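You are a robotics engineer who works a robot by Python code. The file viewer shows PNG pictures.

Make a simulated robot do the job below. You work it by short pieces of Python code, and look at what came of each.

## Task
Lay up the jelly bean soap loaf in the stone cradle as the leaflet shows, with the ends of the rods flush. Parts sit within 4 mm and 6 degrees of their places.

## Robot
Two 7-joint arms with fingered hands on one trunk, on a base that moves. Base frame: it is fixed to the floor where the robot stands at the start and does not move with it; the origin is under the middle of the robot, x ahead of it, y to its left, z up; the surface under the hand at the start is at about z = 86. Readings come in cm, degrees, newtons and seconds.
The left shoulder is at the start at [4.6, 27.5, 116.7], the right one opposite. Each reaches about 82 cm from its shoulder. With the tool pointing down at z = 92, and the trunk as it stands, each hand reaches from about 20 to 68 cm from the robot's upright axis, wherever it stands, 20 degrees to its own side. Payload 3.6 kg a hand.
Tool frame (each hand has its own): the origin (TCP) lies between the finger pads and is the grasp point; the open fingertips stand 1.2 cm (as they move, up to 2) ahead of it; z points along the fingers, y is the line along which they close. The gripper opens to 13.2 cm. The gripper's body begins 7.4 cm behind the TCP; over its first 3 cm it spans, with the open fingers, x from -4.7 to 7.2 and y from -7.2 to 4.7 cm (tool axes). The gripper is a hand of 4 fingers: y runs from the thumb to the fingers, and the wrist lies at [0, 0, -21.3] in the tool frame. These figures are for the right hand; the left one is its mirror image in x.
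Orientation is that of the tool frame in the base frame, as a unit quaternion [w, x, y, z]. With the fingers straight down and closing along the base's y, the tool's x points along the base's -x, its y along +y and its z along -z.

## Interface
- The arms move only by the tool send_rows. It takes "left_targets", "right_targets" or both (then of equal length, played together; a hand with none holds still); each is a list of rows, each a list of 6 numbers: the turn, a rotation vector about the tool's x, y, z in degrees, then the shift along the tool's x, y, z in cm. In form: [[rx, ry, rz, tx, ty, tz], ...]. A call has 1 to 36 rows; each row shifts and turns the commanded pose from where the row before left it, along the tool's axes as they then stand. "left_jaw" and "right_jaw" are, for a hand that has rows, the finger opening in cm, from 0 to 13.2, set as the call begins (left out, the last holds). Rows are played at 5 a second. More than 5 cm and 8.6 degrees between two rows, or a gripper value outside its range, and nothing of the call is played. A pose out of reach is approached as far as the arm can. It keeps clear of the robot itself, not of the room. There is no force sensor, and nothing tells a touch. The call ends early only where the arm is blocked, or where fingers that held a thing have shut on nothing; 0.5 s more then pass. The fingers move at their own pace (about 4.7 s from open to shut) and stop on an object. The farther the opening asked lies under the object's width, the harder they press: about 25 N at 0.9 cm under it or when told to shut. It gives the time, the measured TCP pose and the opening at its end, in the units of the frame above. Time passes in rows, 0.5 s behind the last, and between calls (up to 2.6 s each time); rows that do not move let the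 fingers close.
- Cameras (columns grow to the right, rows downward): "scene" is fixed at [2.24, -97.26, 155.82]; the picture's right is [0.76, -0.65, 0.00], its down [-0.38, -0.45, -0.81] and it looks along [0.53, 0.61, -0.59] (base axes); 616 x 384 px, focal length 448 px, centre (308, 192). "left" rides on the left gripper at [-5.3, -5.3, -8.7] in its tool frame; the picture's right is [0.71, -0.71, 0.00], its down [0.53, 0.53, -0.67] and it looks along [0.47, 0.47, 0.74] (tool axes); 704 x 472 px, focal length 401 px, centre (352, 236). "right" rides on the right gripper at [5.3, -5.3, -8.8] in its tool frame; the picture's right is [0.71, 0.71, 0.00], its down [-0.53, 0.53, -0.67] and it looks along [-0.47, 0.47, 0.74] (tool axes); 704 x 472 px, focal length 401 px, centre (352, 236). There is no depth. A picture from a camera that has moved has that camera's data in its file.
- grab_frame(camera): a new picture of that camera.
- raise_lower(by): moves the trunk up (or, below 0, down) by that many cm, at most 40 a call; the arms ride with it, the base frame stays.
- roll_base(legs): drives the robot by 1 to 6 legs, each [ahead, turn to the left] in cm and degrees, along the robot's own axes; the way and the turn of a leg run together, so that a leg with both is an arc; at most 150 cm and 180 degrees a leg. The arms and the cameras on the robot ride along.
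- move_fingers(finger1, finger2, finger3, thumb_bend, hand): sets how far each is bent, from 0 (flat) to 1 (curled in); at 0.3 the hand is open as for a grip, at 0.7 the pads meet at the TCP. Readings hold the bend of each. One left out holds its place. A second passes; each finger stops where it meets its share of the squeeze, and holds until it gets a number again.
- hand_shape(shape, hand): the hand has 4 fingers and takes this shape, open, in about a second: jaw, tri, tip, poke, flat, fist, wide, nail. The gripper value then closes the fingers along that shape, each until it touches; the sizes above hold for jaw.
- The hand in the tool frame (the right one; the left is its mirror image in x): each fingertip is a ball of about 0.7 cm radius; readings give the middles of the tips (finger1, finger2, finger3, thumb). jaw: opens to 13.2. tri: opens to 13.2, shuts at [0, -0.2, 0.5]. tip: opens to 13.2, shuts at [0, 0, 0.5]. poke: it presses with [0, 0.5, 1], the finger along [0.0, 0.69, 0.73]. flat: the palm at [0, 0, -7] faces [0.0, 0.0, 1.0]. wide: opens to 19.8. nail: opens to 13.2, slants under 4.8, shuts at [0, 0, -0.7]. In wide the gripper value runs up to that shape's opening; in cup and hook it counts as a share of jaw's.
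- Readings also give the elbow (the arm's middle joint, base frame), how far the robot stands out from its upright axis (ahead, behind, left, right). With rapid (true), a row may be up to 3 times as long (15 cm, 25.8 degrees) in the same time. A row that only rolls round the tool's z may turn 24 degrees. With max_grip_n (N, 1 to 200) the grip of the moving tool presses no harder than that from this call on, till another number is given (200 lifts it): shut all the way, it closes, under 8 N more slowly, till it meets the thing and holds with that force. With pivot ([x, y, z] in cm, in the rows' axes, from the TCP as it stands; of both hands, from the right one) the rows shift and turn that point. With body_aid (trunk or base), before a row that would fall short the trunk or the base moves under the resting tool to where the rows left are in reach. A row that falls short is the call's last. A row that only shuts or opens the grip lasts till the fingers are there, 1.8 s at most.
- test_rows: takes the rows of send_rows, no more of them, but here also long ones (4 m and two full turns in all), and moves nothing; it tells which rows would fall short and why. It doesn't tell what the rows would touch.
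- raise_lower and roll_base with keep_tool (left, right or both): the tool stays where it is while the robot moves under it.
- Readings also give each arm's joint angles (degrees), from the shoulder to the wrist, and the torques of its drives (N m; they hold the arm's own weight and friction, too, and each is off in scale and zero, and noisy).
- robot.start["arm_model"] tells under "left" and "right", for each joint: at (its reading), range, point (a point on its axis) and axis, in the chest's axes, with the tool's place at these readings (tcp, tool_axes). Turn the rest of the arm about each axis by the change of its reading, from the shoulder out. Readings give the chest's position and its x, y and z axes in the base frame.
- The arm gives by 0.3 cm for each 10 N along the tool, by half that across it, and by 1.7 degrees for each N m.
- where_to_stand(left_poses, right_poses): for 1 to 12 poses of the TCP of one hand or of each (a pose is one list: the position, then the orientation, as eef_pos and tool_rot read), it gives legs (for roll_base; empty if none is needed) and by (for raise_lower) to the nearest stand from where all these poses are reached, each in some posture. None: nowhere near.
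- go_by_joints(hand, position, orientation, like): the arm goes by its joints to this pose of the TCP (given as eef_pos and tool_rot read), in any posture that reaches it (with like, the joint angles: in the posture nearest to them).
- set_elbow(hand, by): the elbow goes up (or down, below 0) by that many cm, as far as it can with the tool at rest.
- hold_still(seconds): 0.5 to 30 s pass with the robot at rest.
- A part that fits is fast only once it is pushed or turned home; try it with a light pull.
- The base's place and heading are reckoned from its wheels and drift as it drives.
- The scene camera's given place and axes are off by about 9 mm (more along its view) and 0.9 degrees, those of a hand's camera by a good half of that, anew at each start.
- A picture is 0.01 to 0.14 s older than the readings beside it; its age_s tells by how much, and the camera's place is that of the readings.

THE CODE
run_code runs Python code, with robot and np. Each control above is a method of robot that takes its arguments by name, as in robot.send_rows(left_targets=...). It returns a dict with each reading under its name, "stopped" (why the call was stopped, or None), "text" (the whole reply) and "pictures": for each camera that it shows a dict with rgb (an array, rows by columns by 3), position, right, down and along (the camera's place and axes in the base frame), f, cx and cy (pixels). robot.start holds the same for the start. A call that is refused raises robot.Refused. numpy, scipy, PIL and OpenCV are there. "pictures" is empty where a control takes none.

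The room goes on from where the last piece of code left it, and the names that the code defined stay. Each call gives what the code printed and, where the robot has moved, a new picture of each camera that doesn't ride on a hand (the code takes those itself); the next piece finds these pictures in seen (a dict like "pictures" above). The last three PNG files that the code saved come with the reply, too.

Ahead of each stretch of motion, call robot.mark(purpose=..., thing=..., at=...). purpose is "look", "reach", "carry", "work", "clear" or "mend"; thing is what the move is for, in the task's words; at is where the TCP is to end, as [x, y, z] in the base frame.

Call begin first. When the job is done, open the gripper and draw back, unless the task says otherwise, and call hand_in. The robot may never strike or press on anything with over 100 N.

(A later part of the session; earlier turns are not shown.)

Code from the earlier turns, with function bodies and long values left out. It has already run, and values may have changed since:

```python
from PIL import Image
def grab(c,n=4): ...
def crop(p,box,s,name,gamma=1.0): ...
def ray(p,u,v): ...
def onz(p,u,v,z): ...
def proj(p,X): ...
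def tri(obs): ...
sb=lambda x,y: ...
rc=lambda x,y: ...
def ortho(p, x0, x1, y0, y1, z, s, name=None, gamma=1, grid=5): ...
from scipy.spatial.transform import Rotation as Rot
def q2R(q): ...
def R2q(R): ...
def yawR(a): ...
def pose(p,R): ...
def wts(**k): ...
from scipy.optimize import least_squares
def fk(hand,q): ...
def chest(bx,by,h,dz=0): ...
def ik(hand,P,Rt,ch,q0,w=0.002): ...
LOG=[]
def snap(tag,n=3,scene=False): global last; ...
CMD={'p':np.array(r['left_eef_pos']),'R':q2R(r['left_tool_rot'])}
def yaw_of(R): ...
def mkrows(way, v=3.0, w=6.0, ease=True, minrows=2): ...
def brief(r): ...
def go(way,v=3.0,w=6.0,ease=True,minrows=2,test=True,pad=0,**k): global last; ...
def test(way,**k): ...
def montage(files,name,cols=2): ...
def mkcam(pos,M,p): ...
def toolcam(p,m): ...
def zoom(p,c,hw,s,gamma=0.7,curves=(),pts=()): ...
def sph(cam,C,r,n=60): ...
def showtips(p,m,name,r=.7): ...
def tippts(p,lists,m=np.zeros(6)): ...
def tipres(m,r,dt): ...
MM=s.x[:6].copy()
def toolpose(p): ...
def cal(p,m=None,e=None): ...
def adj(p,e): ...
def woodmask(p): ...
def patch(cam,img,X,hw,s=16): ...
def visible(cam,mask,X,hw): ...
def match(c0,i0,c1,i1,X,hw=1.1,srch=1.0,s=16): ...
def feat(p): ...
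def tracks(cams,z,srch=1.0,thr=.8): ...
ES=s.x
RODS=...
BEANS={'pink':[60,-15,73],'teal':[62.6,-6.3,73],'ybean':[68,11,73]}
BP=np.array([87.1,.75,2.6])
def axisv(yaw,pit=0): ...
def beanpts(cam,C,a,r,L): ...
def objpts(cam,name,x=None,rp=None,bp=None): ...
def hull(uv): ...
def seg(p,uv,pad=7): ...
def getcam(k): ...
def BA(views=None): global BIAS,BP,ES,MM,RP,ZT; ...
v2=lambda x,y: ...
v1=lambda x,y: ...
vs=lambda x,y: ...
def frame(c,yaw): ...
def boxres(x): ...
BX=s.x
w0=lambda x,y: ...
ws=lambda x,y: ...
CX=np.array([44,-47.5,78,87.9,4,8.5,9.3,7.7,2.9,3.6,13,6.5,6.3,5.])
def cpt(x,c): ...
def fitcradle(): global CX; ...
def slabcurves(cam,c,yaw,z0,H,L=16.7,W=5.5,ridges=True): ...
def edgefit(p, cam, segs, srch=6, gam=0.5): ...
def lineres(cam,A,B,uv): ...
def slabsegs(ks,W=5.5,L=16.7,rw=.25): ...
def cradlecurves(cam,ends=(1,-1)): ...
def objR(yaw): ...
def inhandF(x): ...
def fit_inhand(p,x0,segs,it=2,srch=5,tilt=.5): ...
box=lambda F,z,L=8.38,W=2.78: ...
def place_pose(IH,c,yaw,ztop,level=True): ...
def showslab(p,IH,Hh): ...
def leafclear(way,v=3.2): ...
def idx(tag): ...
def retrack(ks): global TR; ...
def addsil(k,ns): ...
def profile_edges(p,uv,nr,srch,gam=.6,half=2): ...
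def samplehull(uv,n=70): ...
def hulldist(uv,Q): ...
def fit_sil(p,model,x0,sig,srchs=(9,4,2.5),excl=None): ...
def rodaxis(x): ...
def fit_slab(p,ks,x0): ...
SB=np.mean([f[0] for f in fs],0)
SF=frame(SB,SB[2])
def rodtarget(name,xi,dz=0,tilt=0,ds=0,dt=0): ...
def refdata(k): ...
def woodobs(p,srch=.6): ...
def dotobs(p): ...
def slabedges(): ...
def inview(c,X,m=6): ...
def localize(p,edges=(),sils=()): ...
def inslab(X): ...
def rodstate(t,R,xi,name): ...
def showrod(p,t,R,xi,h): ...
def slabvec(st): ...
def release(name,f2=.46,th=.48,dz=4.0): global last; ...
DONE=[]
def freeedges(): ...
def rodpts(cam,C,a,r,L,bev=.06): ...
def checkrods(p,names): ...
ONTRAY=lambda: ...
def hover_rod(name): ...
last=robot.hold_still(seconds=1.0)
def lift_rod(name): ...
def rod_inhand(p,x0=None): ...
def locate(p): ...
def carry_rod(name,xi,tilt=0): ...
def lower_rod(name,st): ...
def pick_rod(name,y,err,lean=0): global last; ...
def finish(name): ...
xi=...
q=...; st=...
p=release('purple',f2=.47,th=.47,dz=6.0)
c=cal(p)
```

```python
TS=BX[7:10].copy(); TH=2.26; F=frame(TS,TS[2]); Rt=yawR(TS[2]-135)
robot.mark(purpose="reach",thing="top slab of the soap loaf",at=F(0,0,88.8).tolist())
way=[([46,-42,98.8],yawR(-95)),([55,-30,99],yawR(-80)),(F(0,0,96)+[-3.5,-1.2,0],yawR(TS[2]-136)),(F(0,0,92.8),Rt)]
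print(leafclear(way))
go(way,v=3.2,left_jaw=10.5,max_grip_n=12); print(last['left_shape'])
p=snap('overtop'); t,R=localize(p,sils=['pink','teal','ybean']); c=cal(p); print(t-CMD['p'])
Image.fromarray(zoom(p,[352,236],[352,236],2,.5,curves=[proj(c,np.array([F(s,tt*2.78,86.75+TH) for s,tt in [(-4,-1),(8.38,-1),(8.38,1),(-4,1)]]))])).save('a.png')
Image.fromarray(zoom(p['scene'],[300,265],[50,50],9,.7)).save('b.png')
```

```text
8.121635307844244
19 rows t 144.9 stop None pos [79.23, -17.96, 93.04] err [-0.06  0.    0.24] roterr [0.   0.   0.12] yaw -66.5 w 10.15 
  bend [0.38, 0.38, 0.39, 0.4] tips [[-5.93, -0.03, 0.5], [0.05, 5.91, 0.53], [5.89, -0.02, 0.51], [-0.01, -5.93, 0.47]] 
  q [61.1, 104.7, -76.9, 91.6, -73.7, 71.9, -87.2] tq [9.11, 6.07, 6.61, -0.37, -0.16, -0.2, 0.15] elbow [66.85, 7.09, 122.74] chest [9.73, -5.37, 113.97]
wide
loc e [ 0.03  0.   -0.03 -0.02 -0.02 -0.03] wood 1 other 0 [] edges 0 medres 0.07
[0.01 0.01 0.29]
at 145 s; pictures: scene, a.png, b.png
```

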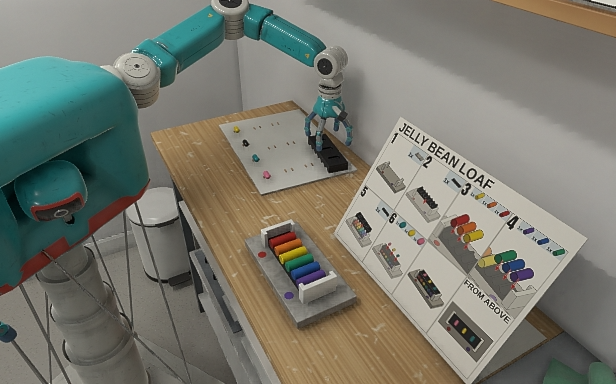

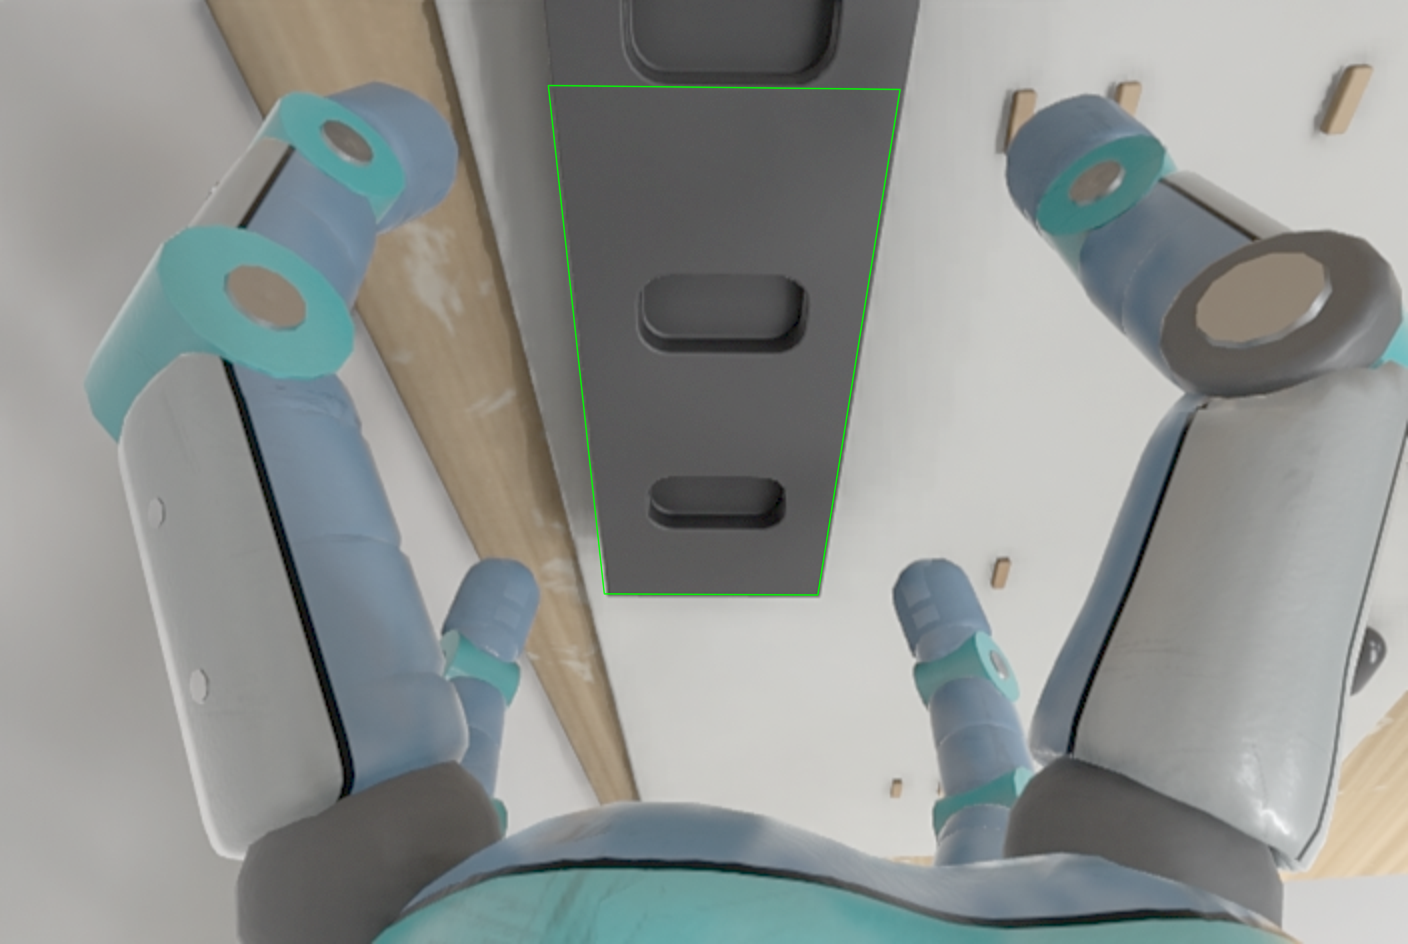

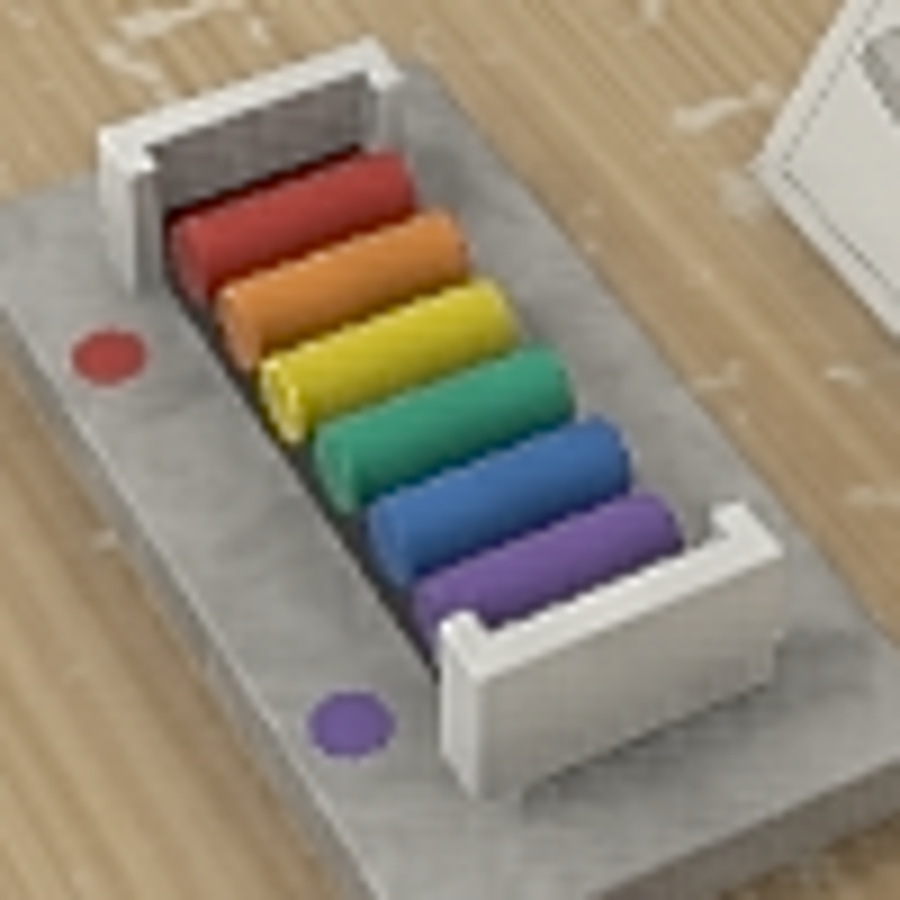

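```python
zt=86.75+TH
def st_(u,v,z=zt): d=onz(c,u/2,v/2,z)-F(0,0,0); return np.array([d@axisv(TS[2]),d@axisv(TS[2]-90)])
print([st_(*a) for a in [(730,85),(722,273),(722,353),(717,476),(717,529),(712,597)]],[st_(*a) for a in [(636,312),(810,314),(647,502),(786,503),(619,20),(842,20)]])
for dz in (.3,.4,.5): print(dz,st_(722,339,zt-dz),st_(717,514,zt-dz))
def topsegs(W=5.56,L=16.76,P=5.0,a=.9,b=1.65,near=False):
    S=[]
    for k in (0,1):
        S+=[((k*P+s*a,t0),(k*P+s*a,t1)) for s in (-1,1) for t0,t1 in [(-.9,-.05),(.05,.9)]]+[((k*P-.2,s*b),(k*P+.2,s*b)) for s in (-1,1)]
    if near: S+=[((-P+a,-.8),(-P+a,.8))]
    for t0,t1 in [(-2.4,-.9),(-.7,.7),(.9,2.4)]: S+=[((L/2,t0),(L/2,t1))]
    for t in (-1,1): S+=[((s0,t*W/2),(s1,t*W/2)) for s0,s1 in [(-5.3,-4.6),(-1.6,-.6),(-.5,.5),(.6,1.8),(6.9,7.5),(7.6,8.2)]]
    return S
ed=edgefit(p,c,[(F(*a,zt),F(*b,zt),0) for a,b in topsegs(near=True)],3)
s=least_squares(lambda x:[lineres(c,frame(x,x[2])(*a,x[3]),frame(x,x[2])(*b,x[3]),uv) for (a,b),(uv,_) in zip(topsegs(P=x[4],a=x[5],b=x[6],near=True),ed)],np.r_[TS,zt,5,.9,1.65],loss='soft_l1',f_scale=.4); print(s.x,np.median(np.abs(s.fun)),np.abs(s.fun).max())
TS2=s.x; TG=topsegs(P=s.x[4],a=s.x[5],b=s.x[6]); F=frame(TS2,TS2[2]); Rt=yawR(TS2[2]-135)
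assert np.abs(TS2[:2]-TS[:2]).max()<.3
G=F(0,0,TS2[3]-.2)-(t-CMD['p'])
go([(G+[0,0,2],Rt),(G,Rt)],v=1.2)
go([(G,Rt)],minrows=1,ease=False,pad=5,left_jaw=0,max_grip_n=12)
p=snap('griptop'); IT,res=fit_inhand(p,[0,0,.2,0,0,0],TG,it=3,srch=6); print(IT,np.median(np.abs(res)))
if 7.3<last['left_grip_width']<8.6:
    robot.mark(purpose="carry",thing="top slab of the soap loaf",at=SF(0,0,92.2).tolist())
    go([(G+[0,0,4],Rt)],v=1.1)
    p=snap('lifttop'); IT,res=fit_inhand(p,IT,TG); print(IT,np.median(np.abs(res)))
tc=toolcam(p,MM); FI=inhandF(IT)[0]
Image.fromarray(zoom(p,[360,200],[220,200],2.5,.55,curves=[proj(tc,np.array([FI(*a),FI(*b)])) for a,b in TG])).save('a.png')
```

```text
[array([-4.04, -0.08]), array([-0.79, -0.04]), array([ 0.95, -0.09]), array([ 4.24, -0.06]), array([ 5.95, -0.1 ]), array([ 8.48, -0.02])] [array([0.04, 1.58]), array([ 0.05, -1.75]), array([5.06, 1.55]), array([ 5.07, -1.69]), array([-4.93,  1.61]), array([-4.97, -1.74])]
0.3 [ 0.82 -0.09] [ 5.74 -0.1 ]
0.4 [ 0.88 -0.09] [ 5.84 -0.1 ]
0.5 [ 0.94 -0.1 ] [ 5.93 -0.11]
[ 79.26 -17.87  68.36  89.03   4.99   0.87   1.61] 0.11991291599419363 2.3616513581599623
6 rows t 146.3 stop None pos [79.26, -17.93, 88.78] err [ 0.01 -0.05  0.24] roterr [0.   0.   0.21] yaw -66.4 w 10.15 
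  bend [0.38, 0.38, 0.39, 0.4] tips [[-5.93, -0.03, 0.5], [0.05, 5.91, 0.53], [5.89, -0.02, 0.51], [-0.01, -5.93, 0.47]] 
  q [62.3, 102.0, -84.9, 91.0, -74.3, 64.9, -87.0] tq [9.25, 5.05, 6.43, -0.13, -0.13, -0.25, 0.13] elbow [67.29, 5.78, 121.88] chest [9.74, -5.36, 114.02]
6 rows t 148.9 stop None pos [79.23, -17.88, 88.75] err [-0.02  0.    0.21] roterr [ 0.1  -0.06  0.15] yaw -66.5 w 7.72 
  bend [0.47, 0.47, 0.47, 0.46] tips [[-4.52, 0.03, 0.46], [0.02, 4.49, 0.5], [4.51, -0.02, 0.5], [0.03, -4.61, 0.54]] 
  q [62.2, 102.1, -84.9, 91.2, -74.4, 64.8, -87.0] tq [9.8, 5.59, 6.62, -0.31, -0.02, -0.12, 0.1] elbow [67.29, 5.78, 121.88] chest [9.74, -5.37, 114.02]
[-0.    0.07  0.25 -0.38  0.13 -0.39] 0.17497055295186587
6 rows t 150.6 stop None pos [79.3, -18.05, 92.69] err [ 0.05 -0.17  0.15] roterr [0.   0.   0.15] yaw -66.5 w 7.72 
  bend [0.47, 0.47, 0.47, 0.46] tips [[-4.52, 0.03, 0.46], [0.02, 4.49, 0.5], [4.51, -0.02, 0.5], [0.03, -4.61, 0.54]] 
  q [65.0, 104.6, -81.9, 91.8, -73.6, 70.7, -87.3] tq [9.95, 5.43, 7.67, -0.31, -0.09, -0.11, 0.16] elbow [66.91, 6.87, 122.88] chest [9.75, -5.37, 114.02]
[ 0.01  0.06  0.24 -0.08  0.14 -0.41] 0.14010384502271475
at 151 s; pictures: scene, a.png
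```

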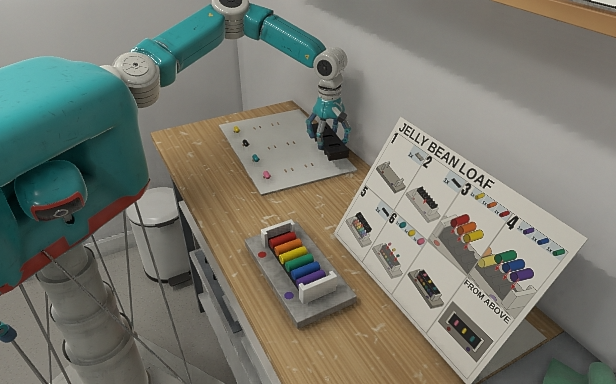

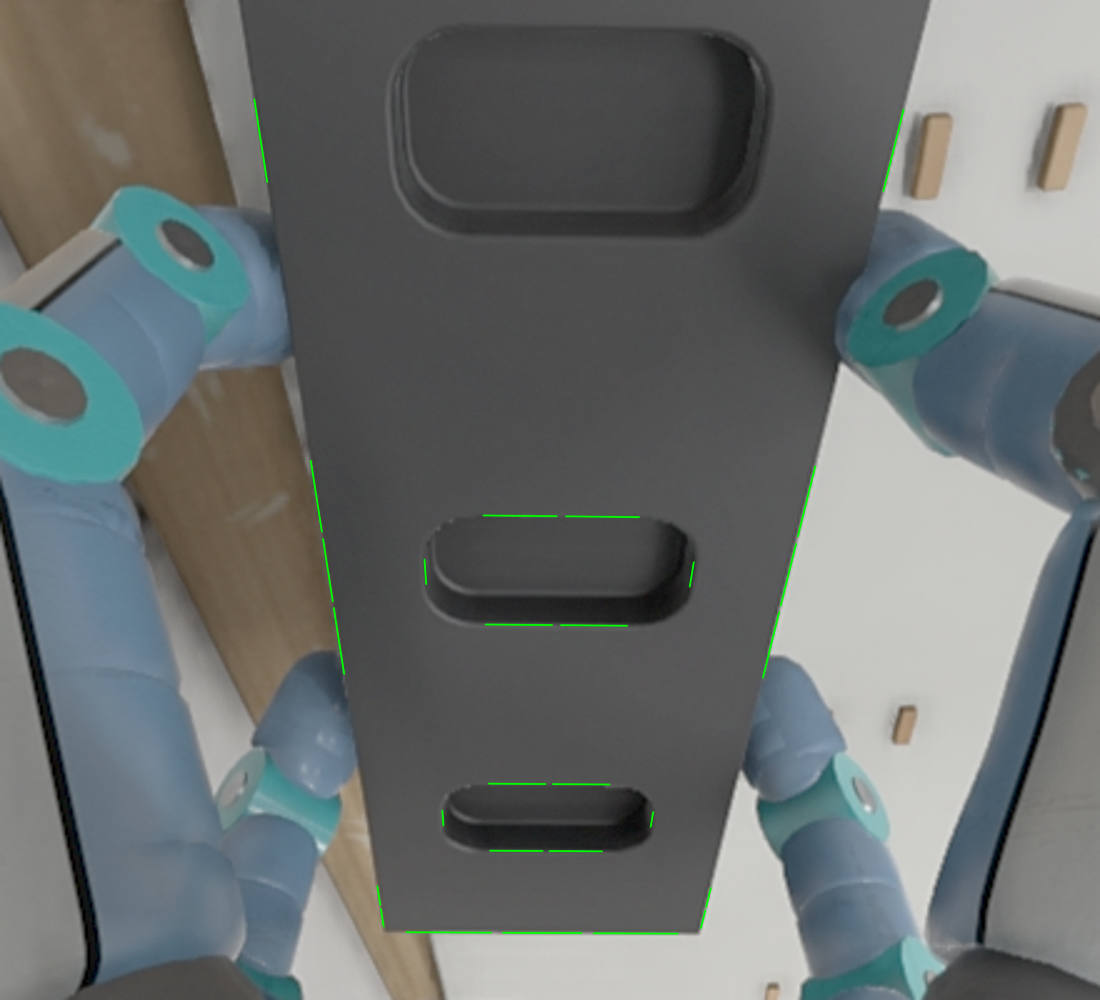

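```python
TC=np.array([(CX[0]+SB[0])/2,(CX[1]+SB[1])/2,(CX[2]+SB[2])/2]); ERR=np.array([-.04,-.08,.22])
G,Rg=place_pose(IT,TC,TC[2],91.95+.55+TH)
way=[([73,-20,97],yawR(-65)),([56,-31,98.5],yawR(-60)),(G+[1.2,2.0,2.6]-ERR,Rg),(G-ERR,Rg)]
print(leafclear(way))
go(way,v=3.0)
def wallobs(p):
    W=lambda s,t:frame(CX,CX[2])(s,t,CX[3]+CX[4])
    return [(W(CX[6],t*3.05),W(CX[6],t*3.5),0) for t in (1,-1)]+[(W(8.3,t*CX[9]),W(9.2,t*CX[9]),0) for t in (1,-1)]
def topstate(tag,tilt=.7):
    global IT
    p=snap(tag); IT,res=fit_inhand(p,IT,TG,tilt=tilt); print('in hand',IT,np.median(np.abs(res))); localize(p); t,R=localize(p); print('tcp-cmd',t-CMD['p'])
    F=inhandF(IT)[0]; sc=adj(p['scene'],ES); CF=frame(CX,CX[2]); Wd=t+box(F,-TH)@R.T
    cc=np.c_[(Wd-CF(0,0,0))@axisv(CX[2]),(Wd-CF(0,0,0))@axisv(CX[2]-90),Wd[:,2]-CX[3]]; print('bottom corners',cc,'mean',cc.mean(0))
    Image.fromarray(zoom(p['scene'],[300,265],[50,50],10,.6,curves=[proj(sc,t+box(F,z)@R.T) for z in (0,-TH)]+cradlecurves(sc))).save('b.png')
    Image.fromarray(zoom(p,[360,290],[130,110],5,.7,curves=cradlecurves(cal(p),(1,)))).save('a.png')
    return cc
cc=topstate('hovertop')
```

```text
5.895146351071656
19 rows t 154.9 stop None pos [44.5, -46.11, 94.5] err [ 0.14 -0.17  0.2 ] roterr [ 0.16  0.05 -0.26] yaw -57.4 w 7.67 
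  bend [0.47, 0.47, 0.47, 0.46] tips [[-4.39, 0.05, 0.52], [0.02, 4.49, 0.5], [4.51, -0.02, 0.5], [0.03, -4.61, 0.54]] 
  q [86.0, 48.9, -76.7, 89.1, -85.8, 85.7, -19.9] tq [21.96, 2.25, 8.27, -0.03, -0.17, -0.27, 0.14] elbow [59.45, -21.14, 117.93] chest [9.65, -5.39, 114.1]
in hand [-0.03  0.06  0.26 -0.11  0.07 -0.42] 0.08814031032040266
loc e [ 0.07  0.05  0.03  0.04 -0.02  0.03] wood 17 other 0 [] edges 0 medres 0.12
loc e [ 0.07  0.05  0.03  0.04 -0.02  0.03] wood 17 other 0 [] edges 0 medres 0.11
tcp-cmd [ 0.1  -0.04  0.16]
bottom corners [[-8.33 -2.75  4.46]
 [ 8.43 -2.67  4.49]
 [ 8.4   2.89  4.51]
 [-8.36  2.81  4.47]] mean [0.04 0.07 4.48]
at 155 s; pictures: scene, b.png, a.png
```

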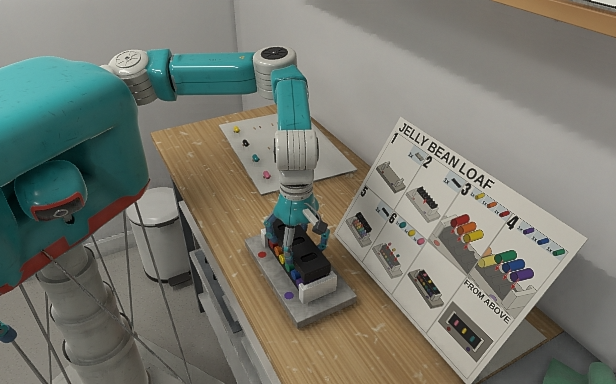

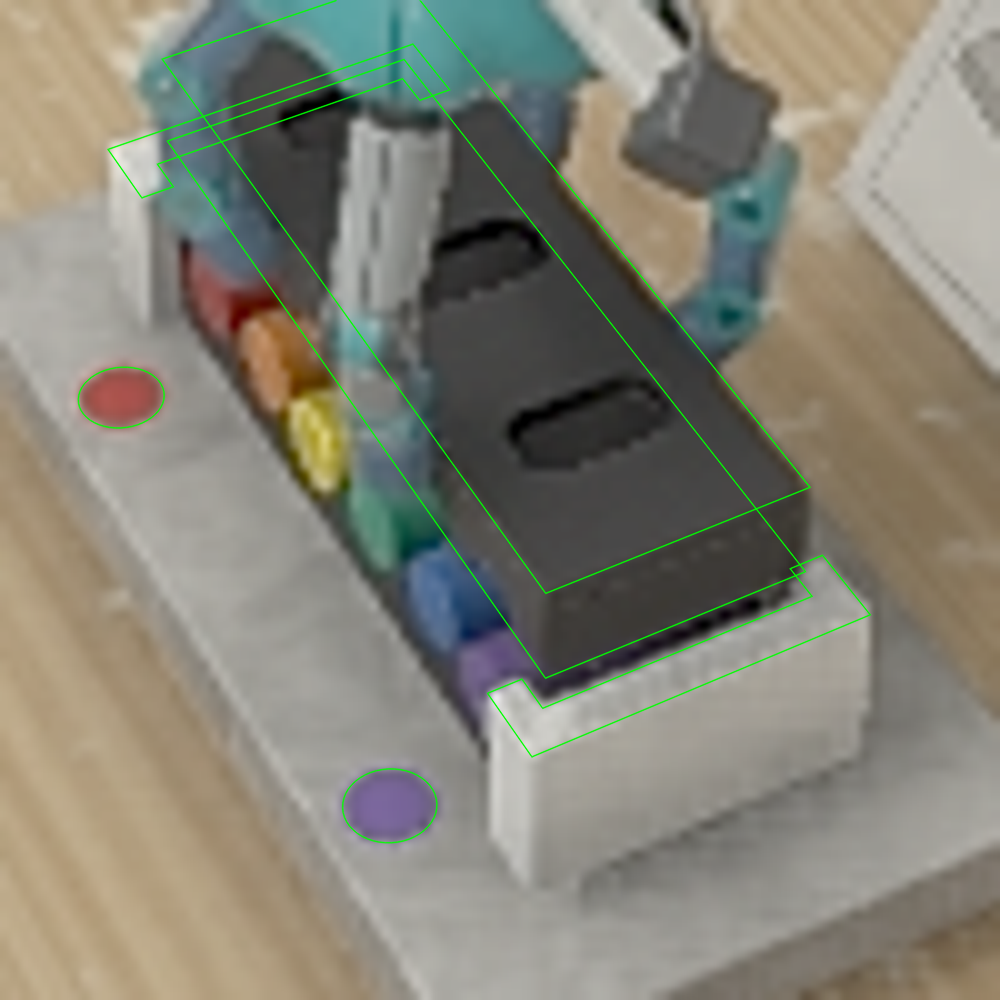

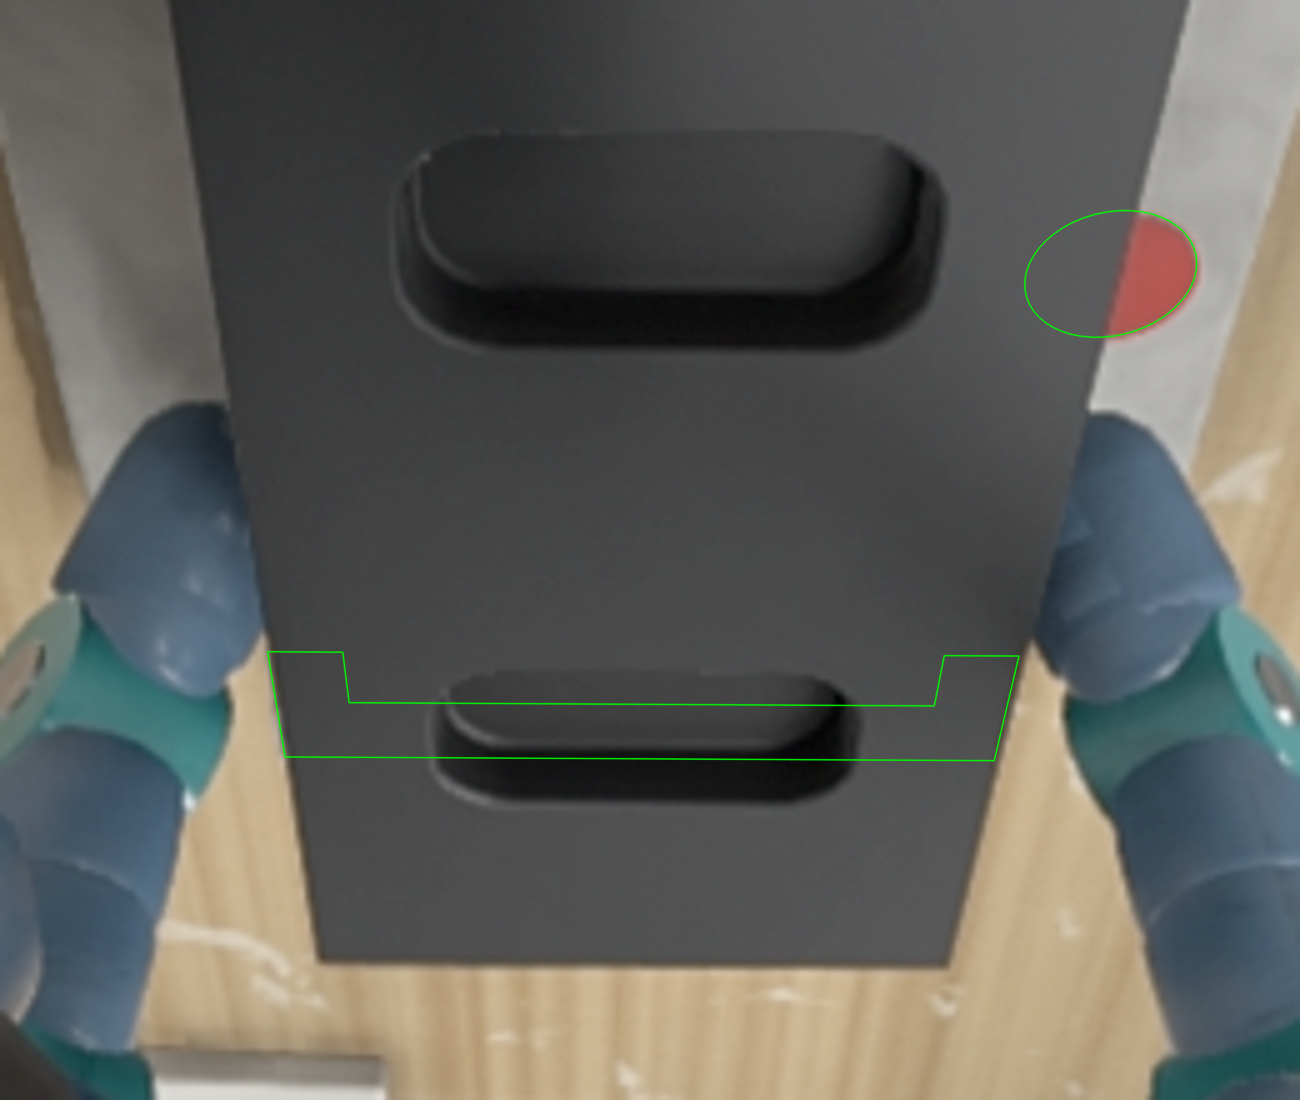

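```python
H2=CMD['p']+slabvec([-.04,-.11,0]); Rg=Rot.from_euler('z',.2,degrees=True)*CMD['R']; IT0=IT.copy()
go([(H2+[0,0,-.3],Rg),(H2+[0,0,-1.25],Rg)],v=.42,ease=False)
cc=topstate('entertop',3)
if np.abs(IT-IT0)[:3].max()<.12 and np.abs(IT[3:5]).max()<1.2 and cc[:,2].max()<3.55:
    m=cc.mean(0); go([(CMD['p']+slabvec([-m[0]*.7,(-.08-m[1])*.7,2.2-m[2]]),Rg)],v=.4,ease=False)
    cc=topstate('downtop',3)
```

```text
4 rows t 156.2 stop None pos [44.39, -46.05, 93.16] err [ 0.14 -0.09  0.11] roterr [ 0.16  0.05 -0.05] yaw -57.0 w 7.67 
  bend [0.47, 0.47, 0.47, 0.46] tips [[-4.39, 0.05, 0.52], [0.02, 4.49, 0.5], [4.51, -0.02, 0.5], [0.03, -4.61, 0.54]] 
  q [85.0, 48.2, -77.3, 88.9, -86.7, 84.7, -19.4] tq [21.23, 1.98, 8.16, 0.27, 0.05, -0.25, 0.14] elbow [59.38, -21.51, 117.48] chest [9.65, -5.4, 114.1]
in hand [-0.03  0.05  0.26  0.06 -0.07 -0.54] 0.09693866518066538
loc e [ 0.01 -0.   -0.01 -0.05 -0.07  0.14] wood 12 other 0 [] edges 0 medres 0.10
loc e [ 0.01 -0.   -0.01 -0.05 -0.07  0.14] wood 12 other 0 [] edges 0 medres 0.09
tcp-cmd [ 0.05 -0.12  0.2 ]
bottom corners [[-8.46 -2.85  3.24]
 [ 8.3  -2.84  3.31]
 [ 8.3   2.72  3.31]
 [-8.46  2.71  3.23]] mean [-0.08 -0.07  3.27]
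3 rows t 157.3 stop None pos [44.37, -45.96, 92.29] err [ 0.12 -0.06  0.31] roterr [ 0.1  -0.05 -0.05] yaw -57.0 w 7.66 
  bend [0.47, 0.47, 0.47, 0.46] tips [[-4.39, 0.05, 0.52], [0.02, 4.49, 0.5], [4.51, -0.02, 0.5], [0.03, -4.61, 0.54]] 
  q [84.1, 48.1, -77.6, 89.0, -87.6, 83.8, -19.3] tq [19.85, 1.75, 6.74, 0.3, 0.07, -0.05, 0.18] elbow [59.3, -21.37, 116.7] chest [9.64, -5.39, 114.1]
in hand [-0.03  0.06  0.28 -0.17  0.14 -0.5 ] 0.15416895515164294
loc e [-0.04 -0.09  0.02 -0.03 -0.01  0.06] wood 10 other 0 [] edges 0 medres 0.17
loc e [-0.04 -0.09  0.02 -0.03 -0.01  0.06] wood 10 other 0 [] edges 0 medres 0.16
tcp-cmd [ 0.07 -0.12  0.31]
bottom corners [[-8.42 -2.83  2.31]
 [ 8.34 -2.84  2.31]
 [ 8.34  2.72  2.33]
 [-8.42  2.73  2.33]] mean [-0.04 -0.05  2.32]
at 157 s; pictures: scene, b.png, a.png
```

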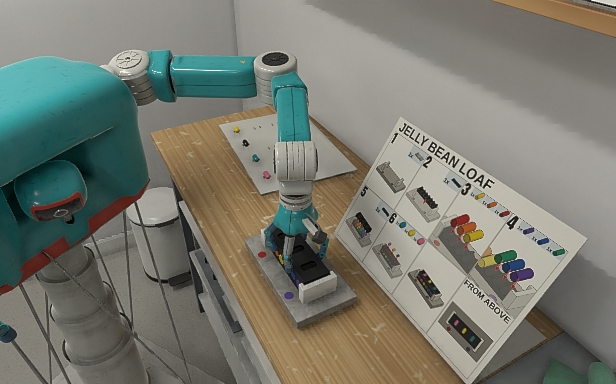

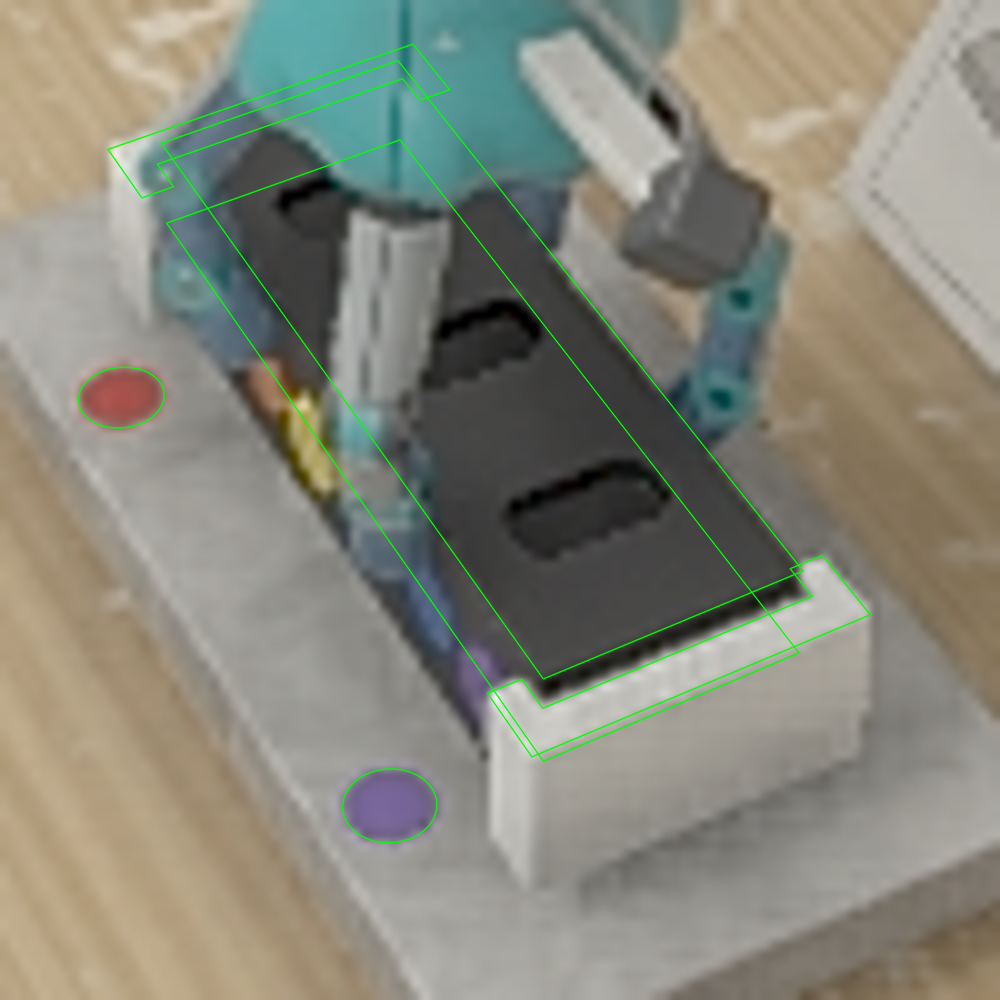

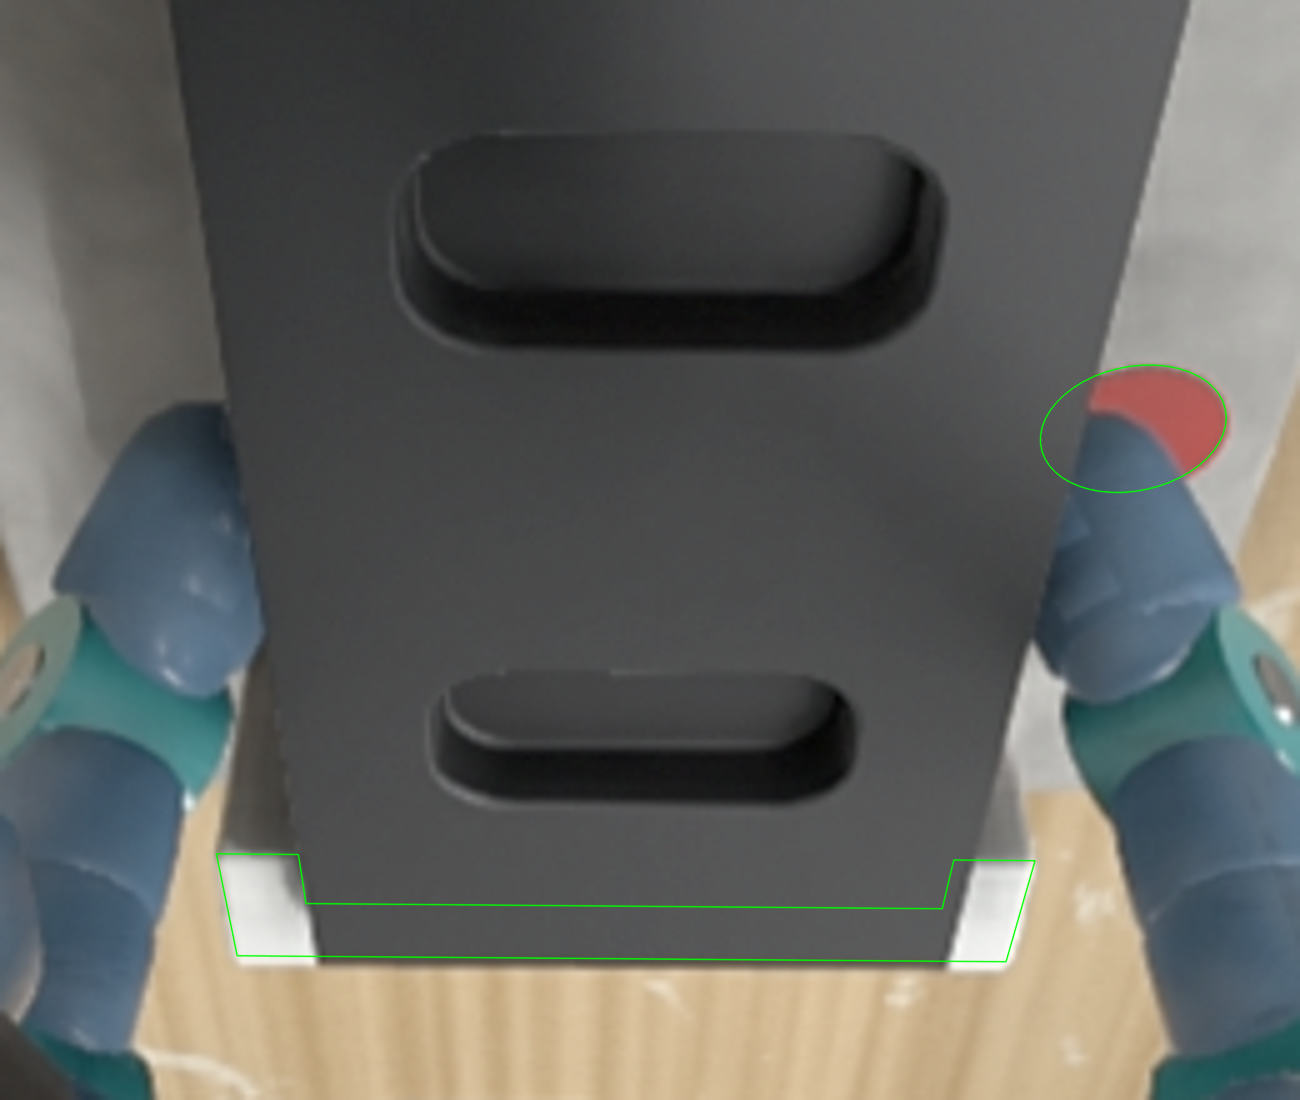

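```python
robot.mark(purpose="clear",thing="top slab of the soap loaf",at=(CMD['p']+[0,0,5.5]).tolist())
go([(CMD['p'],Rg)],minrows=1,ease=False,left_jaw=10.0)
go([(CMD['p']+[0,0,5.5],Rg)],v=1.5,left_jaw=13.2)
p=snap('topdone'); localize(p); t,R=localize(p); c=cal(p)
def fit_top(p,x0,segs,sz=.05):
    c=cal(p); x=np.array(x0,float); F=frame(x,x[2]); segs=[g for g in segs if inview(c,F(*g[0],x[3])) and inview(c,F(*g[1],x[3]))]
    for sr in (6,2.5):
        F=frame(x,x[2]); ed=edgefit(p,c,[(F(*a,x[3]),F(*b,x[3]),0) for a,b in segs],sr)
        def f(y):
            F=frame(y,y[2]); return np.r_[[lineres(c,F(*a,y[3]),F(*b,y[3]),uv)/.4 for (a,b),(uv,_) in zip(segs,ed)],(y[3]-x0[3])/sz]
        s=least_squares(f,x,loss='cauchy',f_scale=1.5); x=s.x
    return x,np.median(np.abs(s.fun))
TP,q=fit_top(p,np.r_[TC,CX[3]+2.3+TH],TG,.3); print(TP,q,'base',SB); TF=frame(TP,TP[2])
Image.fromarray(zoom(p,[352,200],[220,200],2.5,.6,curves=[proj(c,np.array([TF(*a,TP[3]),TF(*b,TP[3])])) for a,b in TG])).save('a.png'); Image.fromarray(zoom(p['scene'],[300,265],[50,50],9,.6)).save('b.png')
robot.mark(purpose="reach",thing="pink jelly bean",at=[59.9,-15.1,88.2])
last=robot.hand_shape(shape='tip',hand='left'); brief(last)
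ims=[]
for tag,n in [('overorange','pink'),('overorange','teal'),('overyellow','ybean'),('overpurple','teal'),('way2','teal')]:
    q_=LOG[idx(tag)]; c=cal(q_); x,q,Q=fit_sil(q_,lambda x:objpts(c,n,x[:3],None,[BP[0],x[3],x[4]]),np.r_[BEANS[n],.75,3],np.array([.3,.3,3,.2,.3]),srchs=(4,2.5)); print(n,x.round(3).tolist(),q)
    ims.append(zoom(q_,proj(c,np.r_[x[:2],BP[0]]),40,5))
montage(ims,'c.png',3)
```

```text
1 rows t 158.6 stop None pos [44.32, -45.98, 92.1] err [ 0.07 -0.08  0.12] roterr [ 0.1  -0.05  0.05] yaw -56.9 w 9.95 
  bend [0.4, 0.39, 0.4, 0.4] tips [[-5.72, 0.0, 0.48], [0.01, 5.7, 0.49], [5.66, 0.04, 0.44], [0.02, -5.69, 0.45]] 
  q [84.0, 47.9, -77.7, 89.0, -87.6, 83.7, -19.1] tq [20.66, 2.46, 7.4, 0.38, -0.08, -0.15, 0.08] elbow [59.62, -21.41, 116.81] chest [9.63, -5.39, 114.1]
6 rows t 160.3 stop None pos [44.22, -46.0, 97.8] err [-0.03 -0.1   0.32] roterr [ 0.1  -0.05  0.05] yaw -56.9 w 13.11 
  bend [0.3, 0.29, 0.3, 0.31] tips [[-7.3, 0.01, 0.45], [-0.04, 7.32, 0.5], [7.31, -0.01, 0.44], [0.05, -7.4, 0.5]] 
  q [88.7, 49.6, -75.0, 89.0, -83.5, 89.0, -19.4] tq [20.06, 2.25, 7.35, -0.04, -0.11, -0.17, 0.07] elbow [59.48, -21.18, 119.68] chest [9.64, -5.38, 114.1]
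loc e [-0.11  0.04  0.01  0.08  0.03  0.11] wood 32 other 3 [] edges 0 medres 0.09
loc e [-0.11  0.04  0.02  0.07  0.04  0.11] wood 32 other 3 [] edges 0 medres 0.09
[ 44.27 -46.06  77.5   92.55] 0.3117323775060942 base [ 44.21 -45.99  77.39  89.66]
t 161.2 stop None pos [44.35, -45.97, 97.81] err [ 0.1  -0.07  0.33] roterr [ 0.1  -0.05  0.05] yaw -56.9 w 13.18 
  bend [0.08, 0.29, 0.08, 0.25] tips [[-9.39, 0.07, -0.69], [-0.04, 7.32, 0.5], [9.41, 0.06, -0.7], [0.05, -7.4, 0.5]] 
  q [88.6, 49.6, -75.0, 88.9, -83.5, 88.9, -19.5] tq [20.26, 2.44, 7.35, 0.29, -0.11, -0.17, 0.07] elbow [59.48, -21.18, 119.68] chest [9.63, -5.38, 114.1]
pink [59.948, -15.149, 75.396, 0.749, 2.92] 0.9714285714285714
teal [62.541, -6.512, 75.255, 0.686, 2.914] 0.8714285714285714
ybean [67.775, 10.721, 75.286, 0.693, 2.906] 0.9857142857142858
teal [62.535, -6.492, 75.962, 0.682, 2.916] 0.9
teal [62.602, -6.532, 74.298, 0.739, 2.872] 0.8714285714285714
at 161 s; pictures: scene, a.png, b.png, c.png
```

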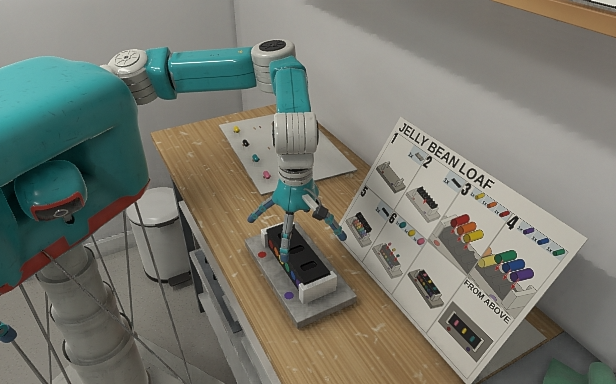

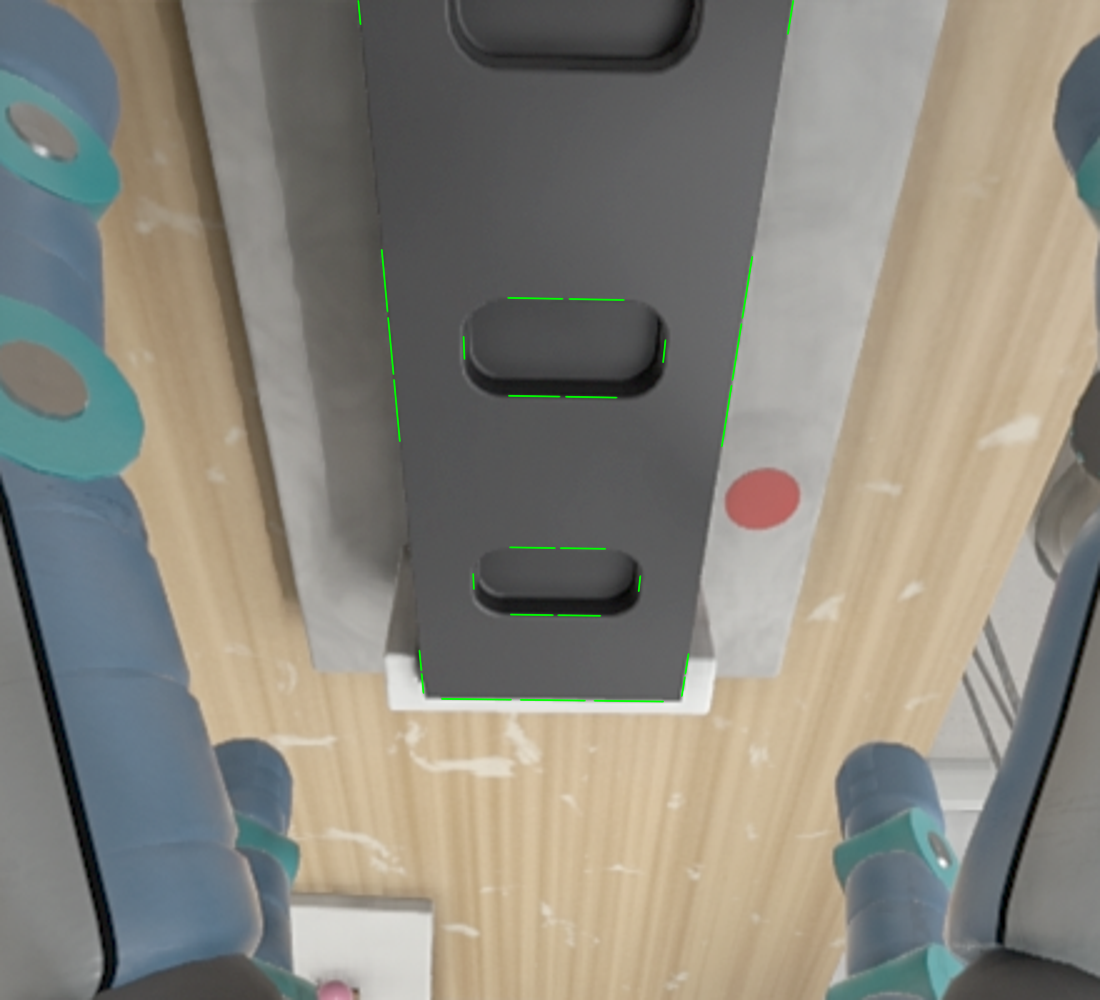

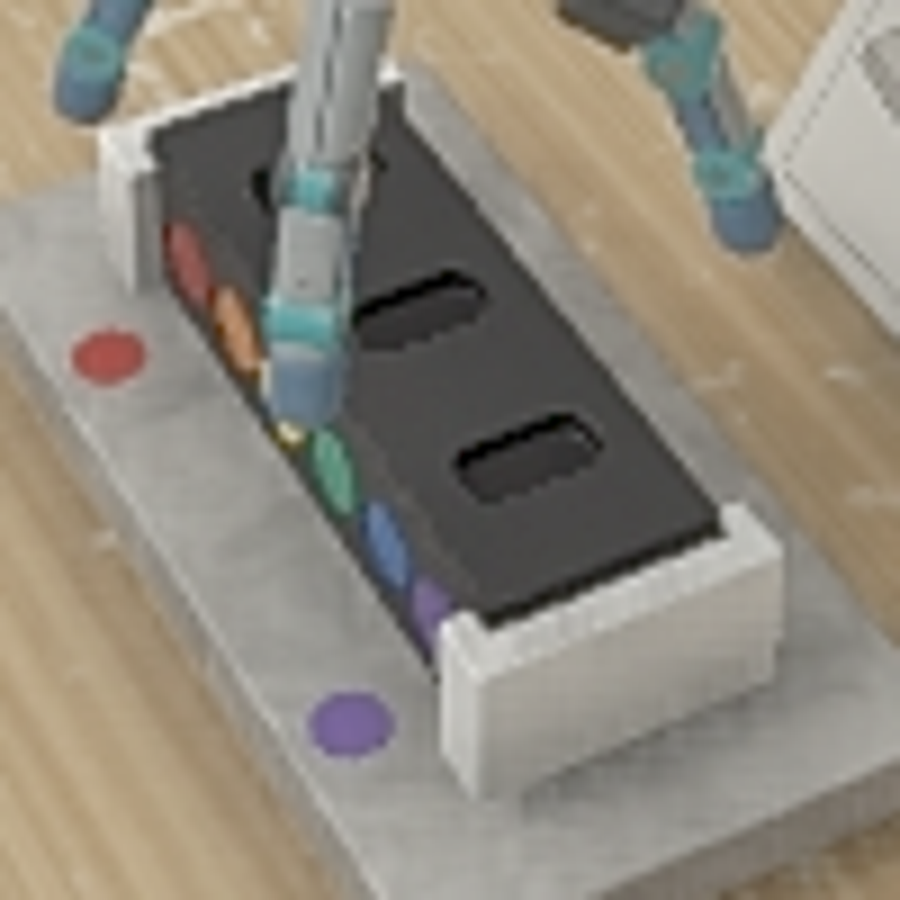

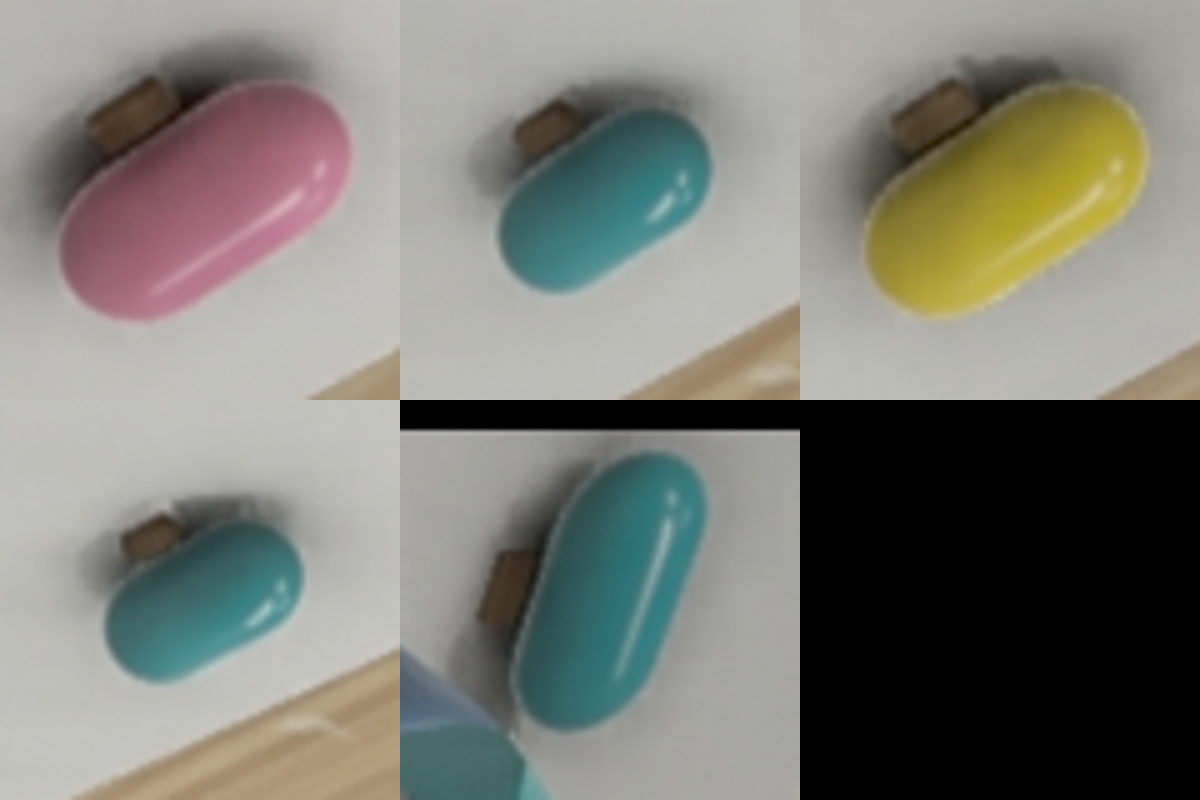

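```python
BR_,BL_=.72,2.92; LEAN={'pink':-4,'teal':-4,'ybean':4}; POCK={'pink':4.99,'ybean':0,'teal':-4.99}; NAME={'pink':'pink jelly bean','ybean':'yellow jelly bean','teal':'teal jelly bean'}
def beanR(name,yaw=73.1): return yawR(yaw)*Rot.from_euler('y',LEAN[name],degrees=True)
def hover_bean(name,y0):
    x=BEANS[name]; Rr=beanR(name); P0=CMD['p']
    robot.mark(purpose="reach",thing=NAME[name],at=[float(x[0]),float(x[1]),88.2])
    H=np.array([x[0],x[1],90.8]); D=H-P0; u=D*[1,1,0]/np.linalg.norm(D[:2])
    way=[(np.r_[(P0+.42*D)[:2],97.8],yawR(y0+.45*(73-y0))),(H-2.5*u+[0,0,3.0],beanR(name,68)),(H,Rr)]
    lc=leafclear(way); print(lc); assert lc>3
    go(way,v=3.0,w=7.5,left_jaw=3.2,max_grip_n=8)
    p=snap('over'+name); t,R=localize(p,sils=[n for n in ONTRAY() if n!=name]); c=cal(p)
    y,q,Q=fit_sil(p,lambda y:objpts(c,name,y[:3],None,[BP[0],y[3],y[4]]),np.r_[x[:2],73.1,BR_,BL_],np.array([.5,.5,2,.05,.1])); print(name,y,'moved',y[:3]-x,'q %.2f'%q,'tcp-cmd',t-CMD['p'])
    Image.fromarray(zoom(p,[352,236],[352,236],2,.7,curves=[hull(objpts(c,name,y[:3],None,[BP[0],y[3],y[4]]))]+[sph(toolcam(p,MM),p['tips'][i],.7) for i in (1,3)])).save('a.png')
    return y,q,t-CMD['p']
y,q,err=hover_bean('pink',-57)
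Image.fromarray(zoom(LOG[-1]['scene'],[270,150],[55,55],8,.7)).save('b.png')
```

```text
7.016600805239048
20 rows t 165.7 stop None pos [60.02, -15.02, 90.96] err [0.09 0.12 0.16] roterr [ 0.09 -0.07 -0.12] yaw 73.0 w 3.29 
  bend [0.05, 0.61, 0.06, 0.6] tips [[-9.53, 0.06, -0.95], [0.04, 2.26, 0.5], [9.46, 0.03, -0.79], [-0.02, -2.23, 0.57]] 
  q [67.5, 109.6, -83.0, 135.5, -88.3, 69.7, 93.7] tq [7.17, 2.65, 5.7, 0.13, -0.1, 0.07, 0.11] elbow [65.86, 8.64, 124.23] chest [9.63, -5.37, 114.08]
loc e [ 0.17  0.18 -0.04 -0.01 -0.05  0.01] wood 16 other 0 [] edges 0 medres 0.10
pink [ 59.96 -15.17  73.97   0.75   2.88] moved [ 0.02 -0.03 -0.61] q 0.93 tcp-cmd [0.11 0.08 0.2 ]
at 166 s; pictures: scene, a.png, b.png
```

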